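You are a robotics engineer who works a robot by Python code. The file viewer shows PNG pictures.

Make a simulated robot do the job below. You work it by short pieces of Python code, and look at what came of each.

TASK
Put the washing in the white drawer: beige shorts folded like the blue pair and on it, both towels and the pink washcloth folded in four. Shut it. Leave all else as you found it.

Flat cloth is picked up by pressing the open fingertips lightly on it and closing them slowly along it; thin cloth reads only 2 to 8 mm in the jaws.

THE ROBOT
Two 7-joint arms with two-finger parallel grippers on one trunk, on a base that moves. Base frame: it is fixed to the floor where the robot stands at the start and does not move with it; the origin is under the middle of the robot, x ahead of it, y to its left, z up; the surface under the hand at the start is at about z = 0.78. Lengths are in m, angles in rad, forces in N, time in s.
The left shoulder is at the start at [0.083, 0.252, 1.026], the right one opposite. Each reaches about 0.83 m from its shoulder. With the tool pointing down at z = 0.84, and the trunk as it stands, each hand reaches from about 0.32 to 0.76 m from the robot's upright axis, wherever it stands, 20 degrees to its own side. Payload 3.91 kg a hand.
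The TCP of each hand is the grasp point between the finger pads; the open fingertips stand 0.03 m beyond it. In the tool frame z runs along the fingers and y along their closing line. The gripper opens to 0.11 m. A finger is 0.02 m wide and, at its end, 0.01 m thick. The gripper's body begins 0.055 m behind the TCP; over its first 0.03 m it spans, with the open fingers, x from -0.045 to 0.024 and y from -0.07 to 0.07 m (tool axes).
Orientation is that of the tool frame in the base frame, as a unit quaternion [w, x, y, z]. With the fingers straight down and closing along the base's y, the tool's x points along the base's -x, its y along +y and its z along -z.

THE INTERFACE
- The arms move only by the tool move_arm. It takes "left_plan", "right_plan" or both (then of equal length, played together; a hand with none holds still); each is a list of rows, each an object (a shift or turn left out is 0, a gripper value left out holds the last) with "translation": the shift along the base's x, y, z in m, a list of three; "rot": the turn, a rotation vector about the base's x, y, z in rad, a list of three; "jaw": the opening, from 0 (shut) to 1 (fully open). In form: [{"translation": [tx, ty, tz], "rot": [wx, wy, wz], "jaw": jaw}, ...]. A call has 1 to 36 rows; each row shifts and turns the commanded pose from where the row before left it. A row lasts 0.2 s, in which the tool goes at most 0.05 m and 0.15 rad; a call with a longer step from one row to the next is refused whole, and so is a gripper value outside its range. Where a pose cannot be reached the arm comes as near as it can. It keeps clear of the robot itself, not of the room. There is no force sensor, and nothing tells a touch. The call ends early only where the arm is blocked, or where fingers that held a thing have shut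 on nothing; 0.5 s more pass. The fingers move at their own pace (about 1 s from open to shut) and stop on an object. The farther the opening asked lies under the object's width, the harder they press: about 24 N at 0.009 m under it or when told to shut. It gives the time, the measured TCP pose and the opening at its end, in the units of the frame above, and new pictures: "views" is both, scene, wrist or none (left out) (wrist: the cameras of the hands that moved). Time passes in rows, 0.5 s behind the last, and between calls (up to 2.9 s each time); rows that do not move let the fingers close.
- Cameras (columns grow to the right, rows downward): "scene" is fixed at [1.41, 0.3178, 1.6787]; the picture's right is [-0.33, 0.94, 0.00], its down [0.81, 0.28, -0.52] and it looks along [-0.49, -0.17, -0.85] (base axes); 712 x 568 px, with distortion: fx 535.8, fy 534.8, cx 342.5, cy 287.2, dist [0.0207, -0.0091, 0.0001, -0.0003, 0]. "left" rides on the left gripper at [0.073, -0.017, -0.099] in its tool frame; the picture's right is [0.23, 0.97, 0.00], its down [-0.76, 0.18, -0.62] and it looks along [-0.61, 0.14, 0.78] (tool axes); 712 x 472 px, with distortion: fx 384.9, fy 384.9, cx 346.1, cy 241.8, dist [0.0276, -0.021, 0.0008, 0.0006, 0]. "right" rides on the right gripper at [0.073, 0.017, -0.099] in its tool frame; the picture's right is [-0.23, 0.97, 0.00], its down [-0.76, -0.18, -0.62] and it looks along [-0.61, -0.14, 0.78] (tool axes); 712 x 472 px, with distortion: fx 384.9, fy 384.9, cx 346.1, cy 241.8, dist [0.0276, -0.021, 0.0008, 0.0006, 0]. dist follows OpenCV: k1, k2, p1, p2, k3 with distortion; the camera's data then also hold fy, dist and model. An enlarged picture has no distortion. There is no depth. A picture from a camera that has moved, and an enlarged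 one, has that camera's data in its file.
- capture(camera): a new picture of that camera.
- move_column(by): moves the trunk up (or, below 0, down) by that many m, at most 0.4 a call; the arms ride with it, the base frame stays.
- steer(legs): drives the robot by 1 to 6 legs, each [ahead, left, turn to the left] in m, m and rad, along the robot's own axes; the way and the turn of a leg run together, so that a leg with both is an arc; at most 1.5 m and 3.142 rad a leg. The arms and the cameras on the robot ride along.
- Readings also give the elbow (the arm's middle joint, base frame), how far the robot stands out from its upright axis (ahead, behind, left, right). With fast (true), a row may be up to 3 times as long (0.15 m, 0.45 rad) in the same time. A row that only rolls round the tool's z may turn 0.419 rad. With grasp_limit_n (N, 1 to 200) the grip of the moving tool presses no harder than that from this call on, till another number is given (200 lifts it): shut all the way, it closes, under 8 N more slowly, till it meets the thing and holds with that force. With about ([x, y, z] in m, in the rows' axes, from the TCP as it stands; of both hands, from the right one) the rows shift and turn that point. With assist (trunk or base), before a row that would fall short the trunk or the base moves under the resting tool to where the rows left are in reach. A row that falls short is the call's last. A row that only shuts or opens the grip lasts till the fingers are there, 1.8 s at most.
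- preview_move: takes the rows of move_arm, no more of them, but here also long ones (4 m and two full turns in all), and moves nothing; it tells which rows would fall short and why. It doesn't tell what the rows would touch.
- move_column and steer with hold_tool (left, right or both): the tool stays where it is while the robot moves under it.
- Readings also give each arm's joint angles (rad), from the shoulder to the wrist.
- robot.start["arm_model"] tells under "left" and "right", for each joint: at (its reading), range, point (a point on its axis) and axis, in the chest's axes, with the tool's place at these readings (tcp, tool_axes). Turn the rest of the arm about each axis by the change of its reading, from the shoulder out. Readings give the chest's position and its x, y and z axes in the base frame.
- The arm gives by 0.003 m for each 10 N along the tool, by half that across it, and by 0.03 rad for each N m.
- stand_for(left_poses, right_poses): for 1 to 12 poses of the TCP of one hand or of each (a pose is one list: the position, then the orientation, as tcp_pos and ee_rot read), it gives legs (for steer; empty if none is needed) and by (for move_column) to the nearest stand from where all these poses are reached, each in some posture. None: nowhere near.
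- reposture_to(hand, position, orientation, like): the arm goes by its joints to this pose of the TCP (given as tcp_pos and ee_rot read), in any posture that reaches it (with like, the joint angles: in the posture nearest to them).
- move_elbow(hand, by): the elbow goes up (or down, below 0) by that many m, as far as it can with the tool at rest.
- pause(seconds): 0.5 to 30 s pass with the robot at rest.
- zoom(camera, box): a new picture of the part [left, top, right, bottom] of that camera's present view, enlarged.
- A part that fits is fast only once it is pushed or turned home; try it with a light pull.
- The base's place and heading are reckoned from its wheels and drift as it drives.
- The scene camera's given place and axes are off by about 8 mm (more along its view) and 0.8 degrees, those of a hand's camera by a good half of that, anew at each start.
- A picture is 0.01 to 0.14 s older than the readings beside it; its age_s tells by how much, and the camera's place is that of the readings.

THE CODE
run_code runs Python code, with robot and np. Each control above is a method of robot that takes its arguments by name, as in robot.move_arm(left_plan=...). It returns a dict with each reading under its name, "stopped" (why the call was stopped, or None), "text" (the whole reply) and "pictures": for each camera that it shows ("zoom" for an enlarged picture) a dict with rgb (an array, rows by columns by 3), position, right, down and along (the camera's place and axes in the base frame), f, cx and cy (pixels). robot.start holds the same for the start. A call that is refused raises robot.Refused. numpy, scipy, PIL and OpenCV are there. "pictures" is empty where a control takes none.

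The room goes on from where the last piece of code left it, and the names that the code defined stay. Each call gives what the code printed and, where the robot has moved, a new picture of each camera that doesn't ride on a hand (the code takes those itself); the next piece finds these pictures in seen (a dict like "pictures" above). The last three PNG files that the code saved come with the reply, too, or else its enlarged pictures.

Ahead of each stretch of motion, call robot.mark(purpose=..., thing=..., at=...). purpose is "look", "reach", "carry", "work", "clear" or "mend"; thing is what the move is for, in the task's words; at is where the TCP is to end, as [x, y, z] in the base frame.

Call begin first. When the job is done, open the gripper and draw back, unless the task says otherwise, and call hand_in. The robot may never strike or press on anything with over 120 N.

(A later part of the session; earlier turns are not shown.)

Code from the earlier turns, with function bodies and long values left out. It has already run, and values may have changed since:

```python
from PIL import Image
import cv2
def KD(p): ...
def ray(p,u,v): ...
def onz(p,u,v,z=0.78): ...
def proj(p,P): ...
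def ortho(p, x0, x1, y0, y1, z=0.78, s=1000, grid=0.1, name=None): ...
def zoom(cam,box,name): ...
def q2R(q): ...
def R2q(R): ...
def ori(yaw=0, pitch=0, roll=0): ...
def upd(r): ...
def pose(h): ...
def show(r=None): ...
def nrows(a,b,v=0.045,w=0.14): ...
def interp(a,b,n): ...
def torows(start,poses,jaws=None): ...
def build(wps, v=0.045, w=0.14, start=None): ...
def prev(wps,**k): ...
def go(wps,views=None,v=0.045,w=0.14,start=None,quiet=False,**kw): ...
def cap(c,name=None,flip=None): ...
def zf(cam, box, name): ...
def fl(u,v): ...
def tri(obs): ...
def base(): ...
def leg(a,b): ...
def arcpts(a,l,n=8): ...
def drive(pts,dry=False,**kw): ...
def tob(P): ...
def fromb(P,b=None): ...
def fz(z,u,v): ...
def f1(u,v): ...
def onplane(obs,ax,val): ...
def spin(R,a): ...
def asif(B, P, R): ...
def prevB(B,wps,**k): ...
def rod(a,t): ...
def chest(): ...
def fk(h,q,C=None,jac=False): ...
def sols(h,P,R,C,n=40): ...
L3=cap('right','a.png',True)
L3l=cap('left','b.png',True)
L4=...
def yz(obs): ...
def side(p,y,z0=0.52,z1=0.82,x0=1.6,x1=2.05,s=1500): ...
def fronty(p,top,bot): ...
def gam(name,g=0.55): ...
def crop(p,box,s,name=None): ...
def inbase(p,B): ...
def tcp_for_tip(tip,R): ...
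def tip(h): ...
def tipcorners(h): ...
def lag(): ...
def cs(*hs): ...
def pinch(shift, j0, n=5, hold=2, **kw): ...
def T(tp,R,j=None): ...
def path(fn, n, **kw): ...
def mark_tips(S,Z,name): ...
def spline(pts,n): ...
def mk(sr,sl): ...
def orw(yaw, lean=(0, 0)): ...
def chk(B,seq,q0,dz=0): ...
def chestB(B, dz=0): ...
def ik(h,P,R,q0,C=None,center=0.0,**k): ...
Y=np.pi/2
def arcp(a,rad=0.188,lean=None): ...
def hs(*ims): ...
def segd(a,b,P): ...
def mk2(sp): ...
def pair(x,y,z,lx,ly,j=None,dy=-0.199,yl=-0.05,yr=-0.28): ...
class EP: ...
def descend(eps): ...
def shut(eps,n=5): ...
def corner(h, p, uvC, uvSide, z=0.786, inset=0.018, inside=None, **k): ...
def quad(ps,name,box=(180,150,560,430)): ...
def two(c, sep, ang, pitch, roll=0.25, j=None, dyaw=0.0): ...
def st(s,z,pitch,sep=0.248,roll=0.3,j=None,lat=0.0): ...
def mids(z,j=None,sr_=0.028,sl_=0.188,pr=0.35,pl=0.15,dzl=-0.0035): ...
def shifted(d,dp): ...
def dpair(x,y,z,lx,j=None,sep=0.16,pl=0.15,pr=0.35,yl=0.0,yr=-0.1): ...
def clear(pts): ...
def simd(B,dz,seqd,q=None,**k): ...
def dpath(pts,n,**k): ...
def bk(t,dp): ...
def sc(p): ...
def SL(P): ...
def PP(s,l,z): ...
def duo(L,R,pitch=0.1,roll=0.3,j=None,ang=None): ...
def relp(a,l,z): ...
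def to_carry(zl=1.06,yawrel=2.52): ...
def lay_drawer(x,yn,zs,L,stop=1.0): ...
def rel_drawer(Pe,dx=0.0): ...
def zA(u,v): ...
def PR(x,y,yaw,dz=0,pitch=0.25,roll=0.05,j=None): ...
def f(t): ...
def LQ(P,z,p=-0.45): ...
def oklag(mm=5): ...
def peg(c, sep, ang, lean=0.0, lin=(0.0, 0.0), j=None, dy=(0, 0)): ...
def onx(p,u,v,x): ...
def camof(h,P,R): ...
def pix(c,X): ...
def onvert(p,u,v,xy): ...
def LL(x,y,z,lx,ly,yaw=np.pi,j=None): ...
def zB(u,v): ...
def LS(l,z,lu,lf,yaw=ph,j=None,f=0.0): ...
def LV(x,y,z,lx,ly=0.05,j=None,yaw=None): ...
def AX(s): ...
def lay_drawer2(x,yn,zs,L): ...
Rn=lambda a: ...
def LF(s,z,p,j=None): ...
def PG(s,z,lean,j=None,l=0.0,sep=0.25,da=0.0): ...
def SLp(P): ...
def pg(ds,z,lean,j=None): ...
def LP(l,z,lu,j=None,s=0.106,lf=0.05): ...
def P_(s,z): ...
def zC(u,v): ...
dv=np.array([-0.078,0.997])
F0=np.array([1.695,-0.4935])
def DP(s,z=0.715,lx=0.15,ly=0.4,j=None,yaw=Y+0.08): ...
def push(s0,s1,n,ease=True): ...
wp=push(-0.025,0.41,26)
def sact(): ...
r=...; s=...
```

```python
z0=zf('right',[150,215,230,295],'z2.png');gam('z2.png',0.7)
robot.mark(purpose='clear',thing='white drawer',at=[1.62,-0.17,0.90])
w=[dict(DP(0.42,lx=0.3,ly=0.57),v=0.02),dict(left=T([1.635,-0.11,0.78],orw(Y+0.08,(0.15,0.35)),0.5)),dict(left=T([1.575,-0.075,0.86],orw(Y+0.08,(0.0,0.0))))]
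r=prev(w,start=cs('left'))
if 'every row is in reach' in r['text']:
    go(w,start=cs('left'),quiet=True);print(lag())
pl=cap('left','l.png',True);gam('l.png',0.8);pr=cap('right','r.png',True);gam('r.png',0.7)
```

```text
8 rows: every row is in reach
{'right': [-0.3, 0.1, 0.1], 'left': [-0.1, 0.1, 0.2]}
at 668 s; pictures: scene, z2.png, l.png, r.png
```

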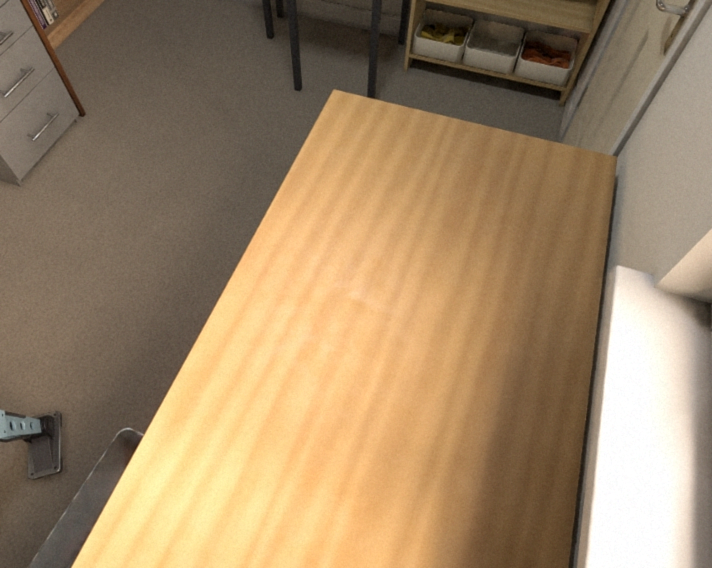

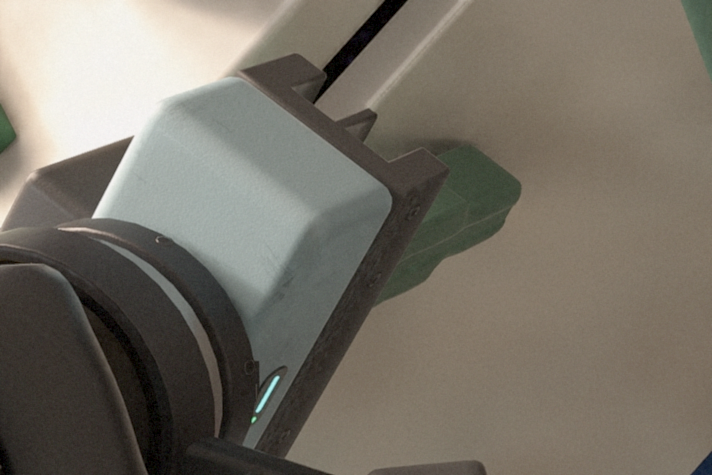

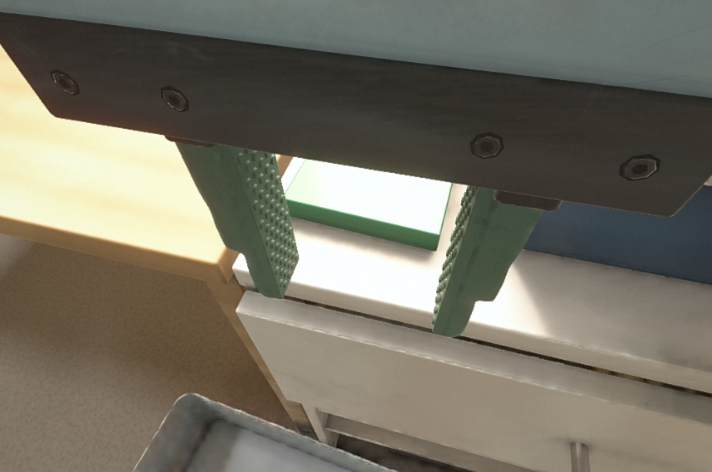

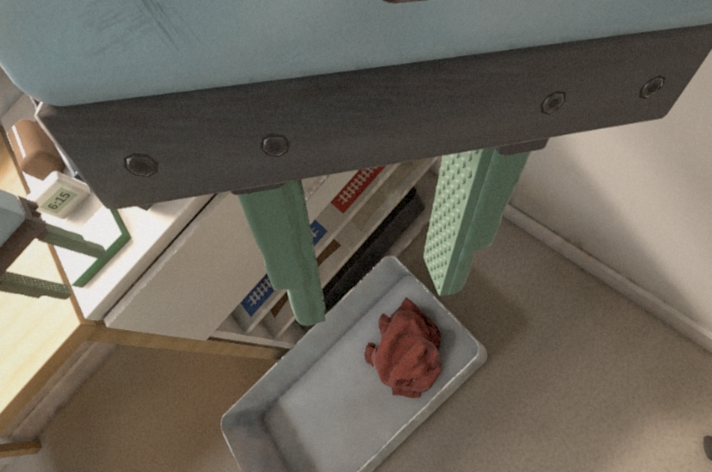

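```python
zf('left',[200,230,380,410],'z.png');gam('z.png',0.7)
zf('right',[70,270,170,360],'z2.png');gam('z2.png',0.7)
c=[]
for k,v in list(globals().items()):
    if isinstance(v,dict) and 'rgb' in v and 'position' in v: c.append((k,np.round(v['position'],2).tolist(),np.round(v['along'],2).tolist(),v['rgb'].shape[:2]))
    elif isinstance(v,dict) and 'pictures' in v and isinstance(v['pictures'],dict):
        for kk,vv in v['pictures'].items(): c.append((k+'.'+kk,np.round(vv['position'],2).tolist(),np.round(vv['along'],2).tolist(),vv['rgb'].shape[:2]))
for x in c: print(x)
import os;print([f for f in os.listdir('.') if f.endswith('.png')])
```

```text
('p', [0.47, 0.36, 0.93], [-0.14, 0.78, -0.61], (472, 712))
('z', [1.41, 0.32, 1.68], [-0.49, -0.17, -0.85], (571, 712))
('ST.scene', [1.41, 0.32, 1.68], [-0.49, -0.17, -0.85], (568, 712))
('ST.right', [0.42, 0.04, 1.07], [0.61, -0.14, -0.78], (472, 712))
('ST.left', [0.37, 0.34, 1.09], [0.61, 0.13, -0.78], (472, 712))
('L1', [0.41, -0.11, 1.28], [0.9, -0.37, -0.21], (472, 712))
('L2', [1.19, -0.59, 1.28], [0.96, 0.21, -0.2], (472, 712))
('L2l', [0.9, -0.25, 1.09], [0.42, 0.46, -0.78], (472, 712))
('S1', [1.41, 0.32, 1.68], [-0.49, -0.17, -0.85], (568, 712))
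('Z2', [1.19, -0.59, 1.28], [0.96, 0.21, -0.2], (475, 712))
('q', [1.87, -0.65, 0.98], [-0.06, 0.58, -0.81], (472, 712))
('L3', [1.51, -0.47, 1.28], [0.9, 0.38, -0.2], (472, 712))
('L3l', [1.17, -0.18, 1.09], [0.33, 0.53, -0.78], (472, 712))
('L4', [1.75, -0.41, 0.7], [-0.18, 0.98, -0.03], (472, 712))
('Z4', [1.75, -0.41, 0.7], [-0.18, 0.98, -0.03], (475, 712))
('L5', [1.82, -0.27, 0.68], [-0.18, 0.98, -0.05], (472, 712))
('L6', [1.82, -0.32, 0.68], [-0.18, 0.98, -0.04], (472, 712))
('L7', [1.82, -0.24, 0.67], [-0.18, 0.98, -0.04], (472, 712))
('L8', [1.82, -0.46, 0.67], [-0.19, 0.98, -0.02], (472, 712))
('L9', [1.82, -0.56, 0.67], [-0.18, 0.98, -0.04], (472, 712))
('L9l', [1.16, -0.18, 1.09], [0.33, 0.53, -0.78], (472, 712))
('D1', [1.57, -0.34, 1.09], [0.61, 0.14, -0.78], (472, 712))
('D2', [1.63, -0.42, 0.86], [0.61, -0.13, -0.78], (472, 712))
('D3', [1.63, -0.51, 0.86], [0.61, -0.13, -0.78], (472, 712))
('D4', [1.62, -0.32, 1.06], [0.6, 0.16, -0.78], (472, 712))
('ZB', [1.62, -0.32, 1.06], [0.6, 0.16, -0.78], (475, 712))
('S2', [1.41, 0.32, 1.68], [-0.49, -0.17, -0.85], (568, 712))
('L', [1.41, 0.32, 1.68], [-0.49, -0.17, -0.85], (568, 712))
('A0', [1.41, 0.32, 1.68], [-0.49, -0.17, -0.85], (568, 712))
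('A1', [1.11, 0.53, 1.68], [-0.5, 0.14, -0.85], (568, 712))
('T1r', [0.74, 0.36, 1.14], [0.25, 0.57, -0.78], (472, 712))
('T1l', [0.35, 0.09, 1.17], [-0.2, 0.59, -0.78], (472, 712))
('T2r', [0.84, 0.45, 0.92], [0.14, 0.86, -0.49], (472, 712))
('T2l', [0.47, 0.36, 0.93], [-0.14, 0.78, -0.61], (472, 712))
('T3r', [0.84, 0.44, 0.88], [0.15, 0.86, -0.48], (472, 712))
('T3l', [0.47, 0.35, 0.89], [-0.14, 0.78, -0.61], (472, 712))
('T4r', [0.82, 0.43, 0.88], [0.15, 0.87, -0.48], (472, 712))
('T4l', [0.49, 0.35, 0.89], [-0.14, 0.78, -0.61], (472, 712))
('S', [1.41, 0.32, 1.68], [-0.49, -0.17, -0.85], (568, 712))
('Z', [1.41, 0.32, 1.68], [-0.49, -0.17, -0.85], (571, 712))
('U1', [0.81, -0.19, 0.92], [0.14, 0.97, -0.21], (472, 712))
('U1l', [0.47, -0.1, 0.94], [-0.14, 0.96, -0.26], (472, 712))
('Zs', [1.41, 0.32, 1.68], [-0.49, -0.17, -0.85], (571, 712))
('W1', [0.66, -0.06, 0.98], [0.27, 0.64, -0.72], (472, 712))
('W1l', [0.7, 0.13, 0.98], [-0.02, 0.68, -0.73], (472, 712))
('W2', [0.66, -0.05, 0.91], [0.27, 0.64, -0.72], (472, 712))
('W3', [0.65, -0.05, 0.9], [0.48, 0.64, -0.6], (472, 712))
('X1', [0.95, 0.09, 0.92], [-0.55, 0.6, -0.57], (472, 712))
('X2', [0.99, 0.03, 1.0], [-0.13, 0.61, -0.78], (472, 712))
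('W2l', [0.7, 0.14, 0.91], [-0.01, 0.68, -0.73], (472, 712))
('W3l', [0.69, 0.14, 0.91], [0.21, 0.68, -0.7], (472, 712))
('pl', [1.6, -0.15, 0.99], [-0.19, 0.59, -0.79], (472, 712))
('pr', [1.87, -0.5, 1.17], [-0.02, 0.5, -0.87], (472, 712))
('D5', [1.73, -0.56, 1.13], [0.59, 0.59, -0.56], (472, 712))
('D5l', [1.82, -0.38, 1.14], [0.34, 0.68, -0.65], (472, 712))
('D6', [1.8, -0.48, 1.04], [0.58, 0.7, -0.42], (472, 712))
('D6l', [1.84, -0.29, 1.06], [0.24, 0.78, -0.57], (472, 712))
('D7', [1.8, -0.4, 0.79], [0.63, 0.74, -0.25], (472, 712))
('D7l', [1.84, -0.21, 0.81], [0.31, 0.84, -0.44], (472, 712))
('D8', [1.7, -0.39, 0.68], [0.59, 0.75, -0.31], (472, 712))
('D8l', [1.74, -0.2, 0.7], [0.25, 0.84, -0.48], (472, 712))
('D9', [1.65, -0.47, 1.02], [0.54, 0.41, -0.74], (472, 712))
('D9l', [1.63, -0.28, 1.0], [0.24, 0.67, -0.7], (472, 712))
('G1', [0.94, 0.13, 1.11], [0.17, 0.65, -0.74], (472, 712))
('G1l', [0.81, 0.26, 1.09], [-0.22, 0.68, -0.7], (472, 712))
('ZG', [0.94, 0.13, 1.11], [0.17, 0.65, -0.74], (475, 712))
('G2', [1.15, 0.25, 0.97], [0.19, 0.66, -0.73], (472, 712))
('G2l', [1.02, 0.24, 0.96], [-0.28, 0.63, -0.72], (472, 712))
('a1', [1.75, -0.34, 0.7], [-0.6, -0.03, -0.8], (472, 712))
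('a2', [1.75, -0.36, 0.7], [-0.6, 0.22, -0.77], (472, 712))
('b1', [1.14, 0.25, 0.91], [0.16, 0.67, -0.73], (472, 712))
('b2', [1.03, 0.24, 0.91], [-0.25, 0.64, -0.73], (472, 712))
('H1', [1.12, 0.22, 0.96], [0.02, 0.71, -0.71], (472, 712))
('H1l', [0.83, 0.27, 0.95], [0.22, 0.67, -0.71], (472, 712))
('H2', [1.09, 0.18, 1.0], [0.21, 0.7, -0.69], (472, 712))
('H2l', [0.83, 0.24, 1.0], [0.08, 0.72, -0.69], (472, 712))
('H3', [0.95, 0.21, 0.95], [0.27, 0.81, -0.53], (472, 712))
('H3l', [1.01, 0.38, 0.97], [-0.03, 0.73, -0.68], (472, 712))
('E1', [1.6, -0.43, 1.08], [0.56, 0.64, -0.53], (472, 712))
('E1l', [1.72, -0.3, 1.09], [0.25, 0.69, -0.68], (472, 712))
('E2', [1.68, -0.39, 0.7], [0.12, 0.78, -0.61], (472, 712))
('E2l', [1.72, -0.22, 0.71], [-0.28, 0.71, -0.64], (472, 712))
('E3', [1.65, -0.46, 1.0], [0.26, 0.64, -0.72], (472, 712))
('E3l', [1.63, -0.25, 1.0], [0.05, 0.66, -0.75], (472, 712))
('E4l', [1.69, -0.43, 0.8], [-0.37, 0.61, -0.7], (472, 712))
('E5l', [1.68, -0.31, 0.76], [-0.75, -0.08, -0.66], (472, 712))
('E6l', [1.8, -0.31, 0.79], [-0.75, 0.01, -0.66], (472, 712))
('E7l', [1.71, -0.31, 0.71], [-0.75, 0.01, -0.66], (472, 712))
('E7', [1.79, -0.48, 1.11], [0.54, 0.5, -0.68], (472, 712))
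('E8l', [1.72, -0.18, 0.82], [-0.68, -0.14, -0.72], (472, 712))
('E9l', [1.7, -0.18, 0.69], [-0.67, 0.45, -0.59], (472, 712))
('E10', [1.64, -0.42, 0.96], [-0.05, 0.58, -0.81], (472, 712))
('E10r', [1.79, -0.48, 1.11], [0.54, 0.5, -0.68], (472, 712))
('E11', [1.66, -0.44, 0.9], [-0.12, 0.59, -0.8], (472, 712))
('ps', [1.41, 0.32, 1.68], [-0.49, -0.17, -0.85], (568, 712))
('z2', [1.41, 0.32, 1.68], [-0.49, -0.17, -0.85], (571, 712))
('pl1', [0.79, 0.15, 1.03], [0.17, 0.66, -0.73], (472, 712))
('pr1', [0.99, 0.09, 1.03], [0.26, 0.63, -0.73], (472, 712))
('zz', [1.77, -0.29, 1.01], [-0.5, -0.06, -0.86], (475, 712))
('pl2', [1.17, 0.08, 0.95], [-0.01, 0.69, -0.72], (472, 712))
('pr2', [1.89, -0.53, 1.12], [-0.06, 0.58, -0.81], (472, 712))
('zs', [1.35, 0.31, 1.68], [-0.49, -0.17, -0.85], (571, 712))
('plA', [1.75, -0.27, 0.9], [-0.61, -0.1, -0.79], (472, 712))
('z3', [1.41, 0.32, 1.68], [-0.49, -0.17, -0.85], (571, 712))
('pl0', [1.18, 0.09, 0.91], [-0.02, 0.69, -0.72], (472, 712))
('z1', [1.41, 0.32, 1.68], [-0.49, -0.17, -0.85], (571, 712))
('pr0', [1.35, -0.01, 0.9], [0.71, -0.14, -0.69], (472, 712))
('plB', [1.75, -0.23, 0.93], [-0.61, -0.12, -0.79], (472, 712))
('z0', [1.87, -0.51, 1.17], [-0.02, 0.5, -0.87], (475, 712))
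['r.png', 'a.png', 's.png', 'z3.png', 'z1.png', 'l.png', 'z.png', 'left.png', 'o2.png', 'z2.png', 'q.png', 'o.png', 'b.png', 'right.png']
at 668 s; pictures: z.png, z2.png
```

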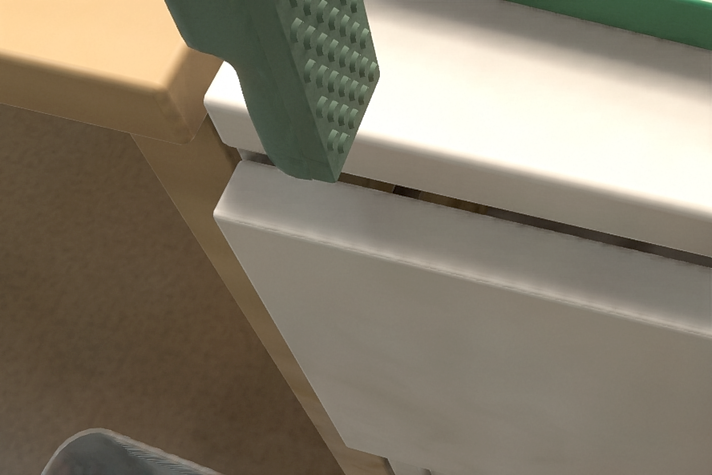

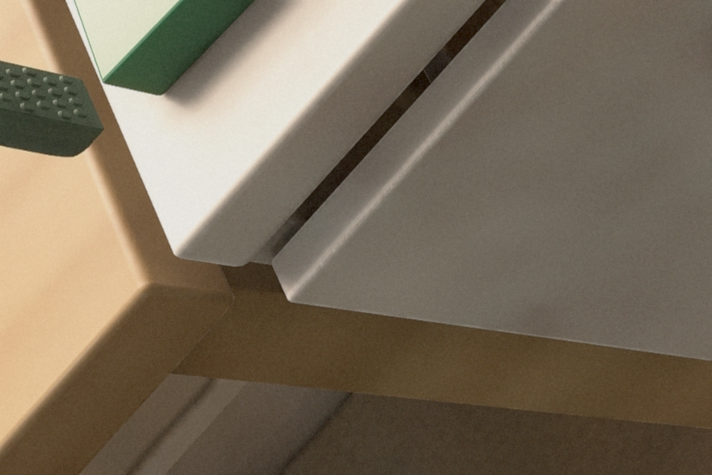

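```python
def sv(p,name,flip=True,g=0.7):
    im=p['rgb'][::-1,::-1] if flip else p['rgb'];Image.fromarray(np.ascontiguousarray(im)).save(name);gam(name,g)
sv(L4,'a.png');sv(L3l,'b.png');sv(L3,'q.png')
```

```text
at 668 s; pictures: a.png, b.png, q.png
```

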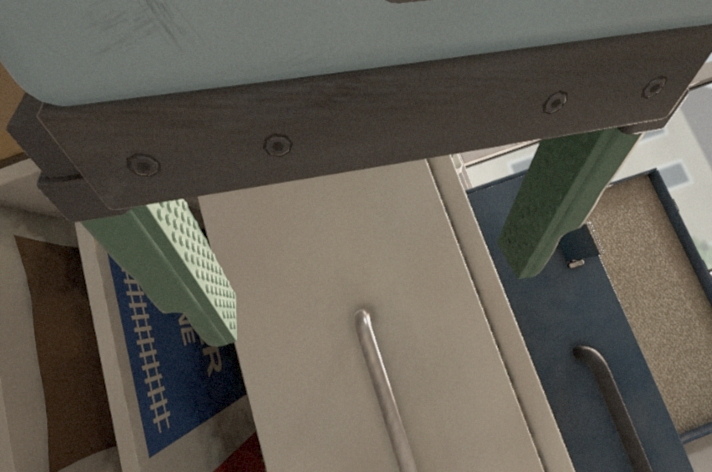

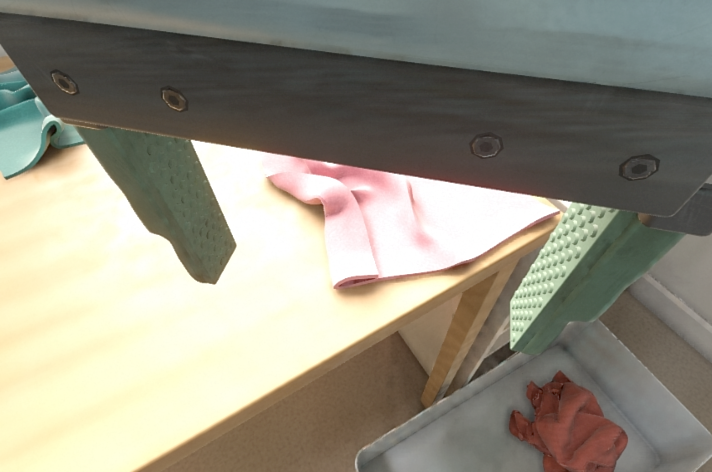

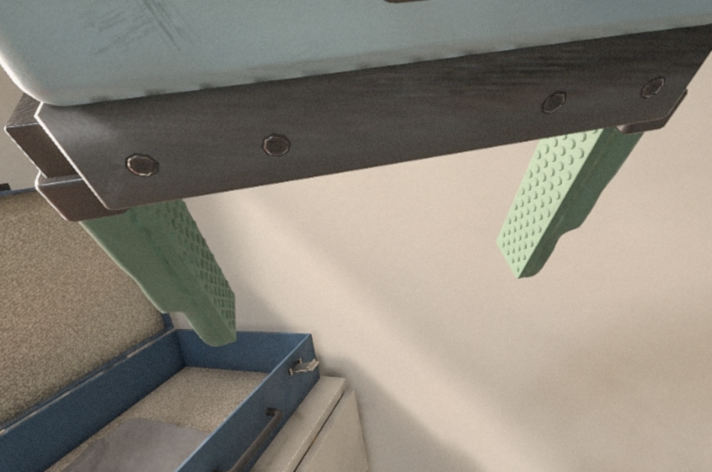

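```python
za=zf('left',[200,230,380,410],'z.png');zb=zf('right',[70,270,170,360],'z2.png')
def fz(p,u,v): H,W=p['rgb'].shape[:2];return (W-1-u,H-1-v)
res={}
for n_,a,b in [('top upper',(205,98),(177,257)),('top lower',(224,146),(243,266)),('panel inner',(243,160),(273,262)),('panel outer',(214,217),(290,302))]:
    t_=tri([(za,*fz(za,*a)),(zb,*fz(zb,*b))]);res[n_]=t_[0];print(n_,t_[0].round(4),t_[1])
for n_ in res: print(n_,round((res[n_]-res['top upper'])[:2]@dv,4),round(res[n_][2]-res['top upper'][2],4))
im=np.ascontiguousarray(L3['rgb'][::-1,::-1][360:470,260:400]);Image.fromarray(cv2.resize(im,None,fx=6,fy=6,interpolation=cv2.INTER_CUBIC)).save('a.png');gam('a.png',0.8)
```

```text
top upper [ 1.4606 -0.0357  0.7599] [0.0037, 0.0037]
top lower [ 1.4648 -0.0404  0.7445] [0.0034, 0.0034]
panel inner [ 1.468  -0.0399  0.7372] [0.0038, 0.0038]
panel outer [ 1.4697 -0.0579  0.7382] [0.0035, 0.0035]
top upper 0.0 0.0
top lower -0.005 -0.0154
panel inner -0.0048 -0.0226
panel outer -0.0228 -0.0217
at 668 s; pictures: z.png, z2.png, a.png
```

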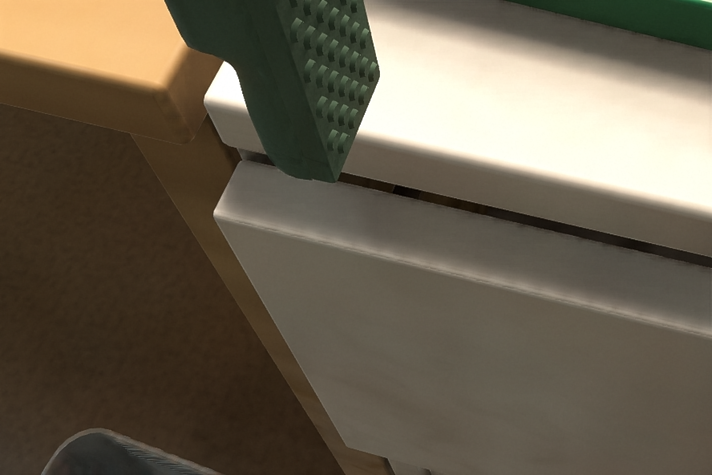

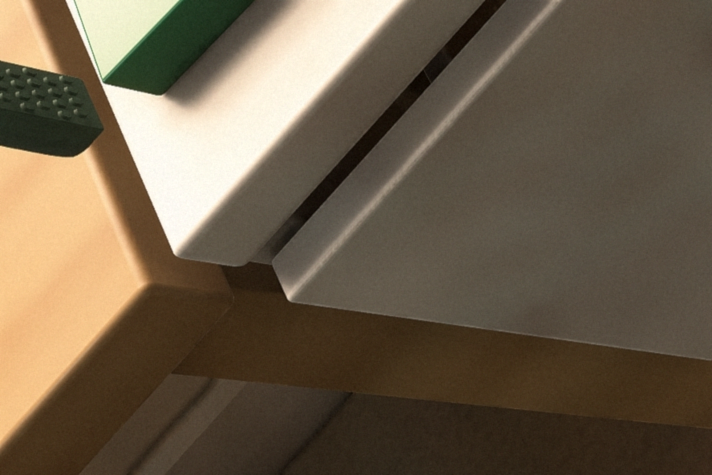

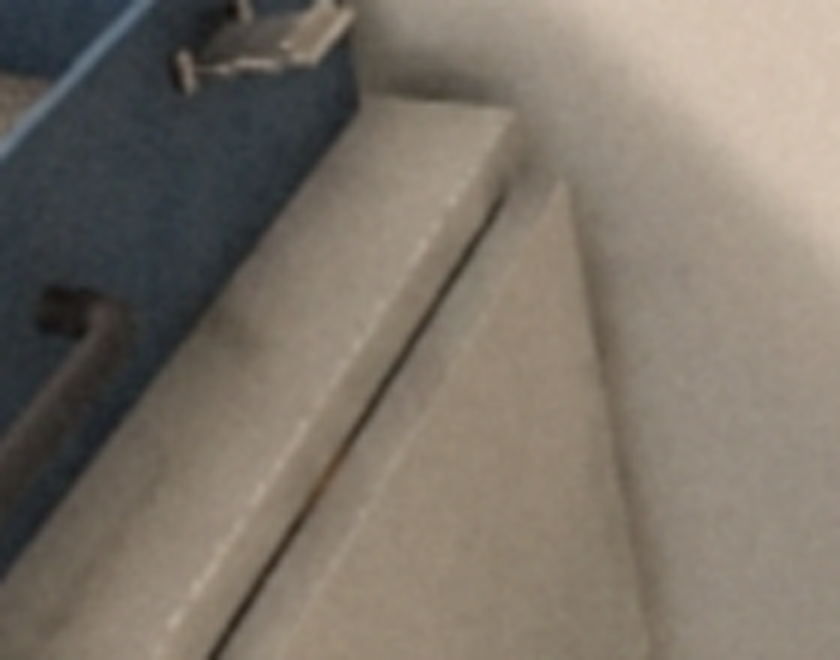

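```python
robot.mark(purpose='clear',thing='white drawer',at=[1.58,-0.3,1.01])
w=[dict(left=T([1.58,-0.3,0.98],orw(Y-0.1,(0.05,0.12)),1.0),right=(None,None,1.0),n=6)]
r=prev(w,start=cs())
if 'every row is in reach' in r['text']:
    go(w,start=cs())
pl=cap('left','l.png',True);pr=cap('right','r.png',True)
```

```text
6 rows: every row is in reach
left [ 1.5786 -0.3035  1.0093] z [ 0.05  0.12 -0.99] y [-0.99  0.1  -0.04] w 0.11 elbow [1.2979, -0.189, 1.2499] q [2.473, 0.866, -1.981, 2.14, -1.475, 1.401, -1.082]
right [ 1.8632 -0.4425  1.0598] z [-0.45 -0.   -0.89] y [-0.82  0.4   0.41] w 0.1096 elbow [1.8241, -0.7199, 1.178] q [2.056, 0.086, -1.351, 0.717, -1.246, 1.878, -2.937]
t 669.6 base [1.3604, -0.7454, 0.623] out [0.72, 0.28, 0.56, 0.33] chest [1.3921, -0.7221, 1.1632] [-0.418, 0.097]
at 670 s; pictures: scene, l.png, r.png
```

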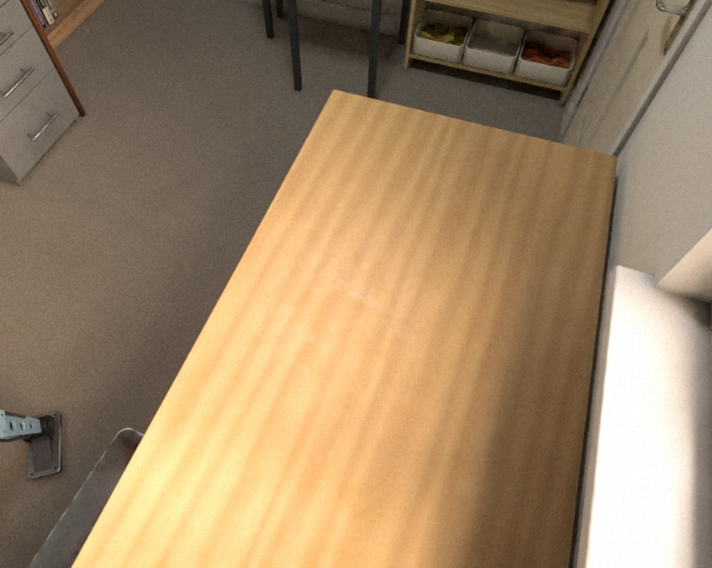

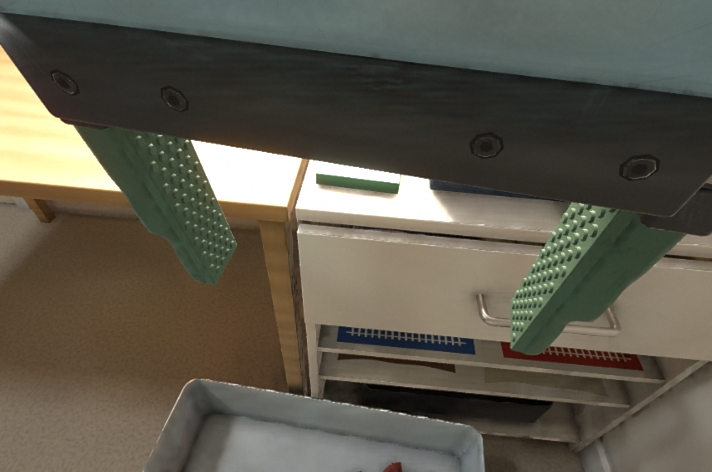

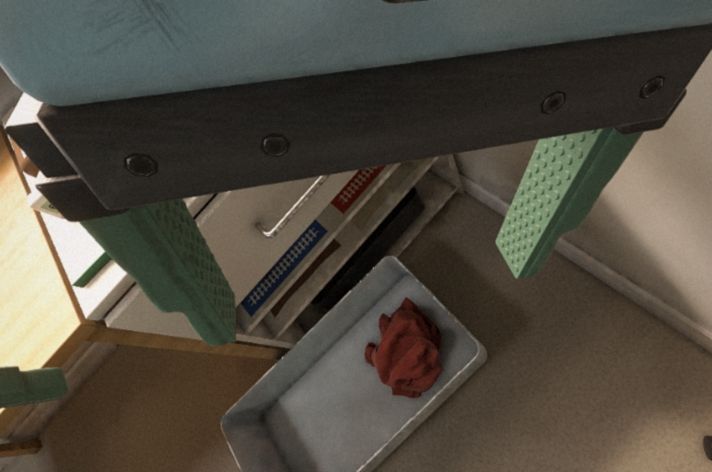

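```python
from PIL import Image
for cam in ["scene","left","right"]:
    r = robot.capture(camera=cam)
    Image.fromarray(r["pictures"][cam]["rgb"]).save(f"final_{cam}.png")
print(r["text"][:1500])
```

```text
taken
at 670 s; pictures: final_scene.png, final_left.png, final_right.png
```

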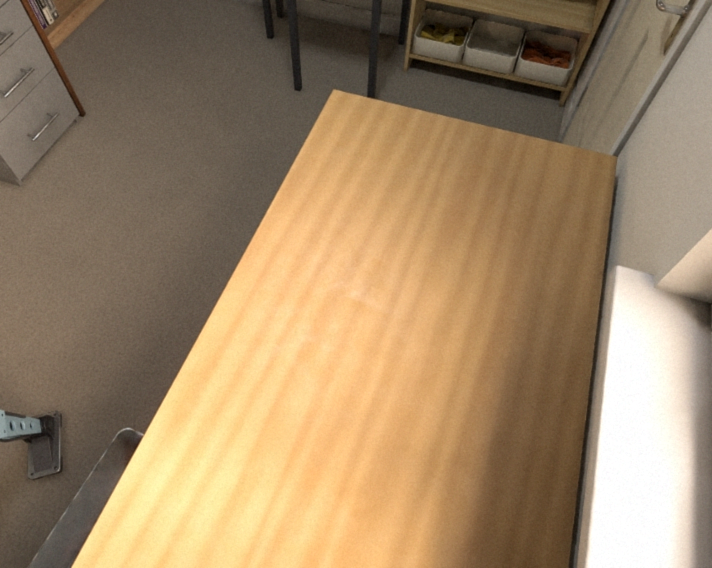

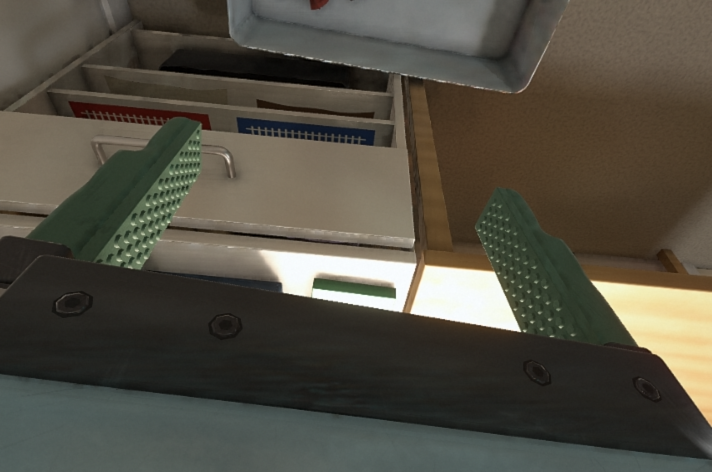

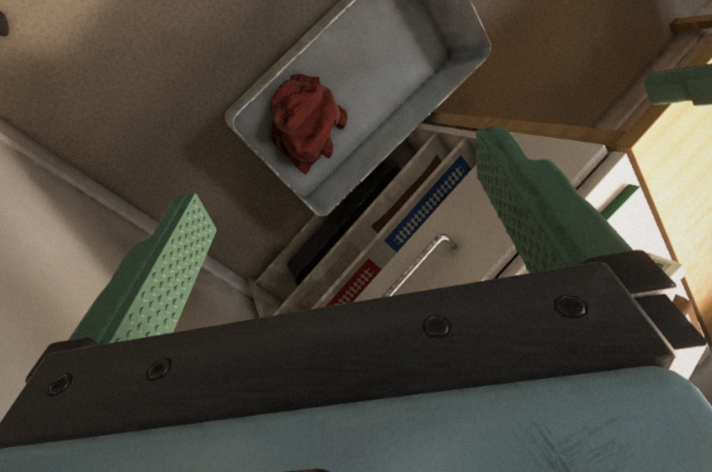

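Request:
hand_in()

```text
Handed in.
```

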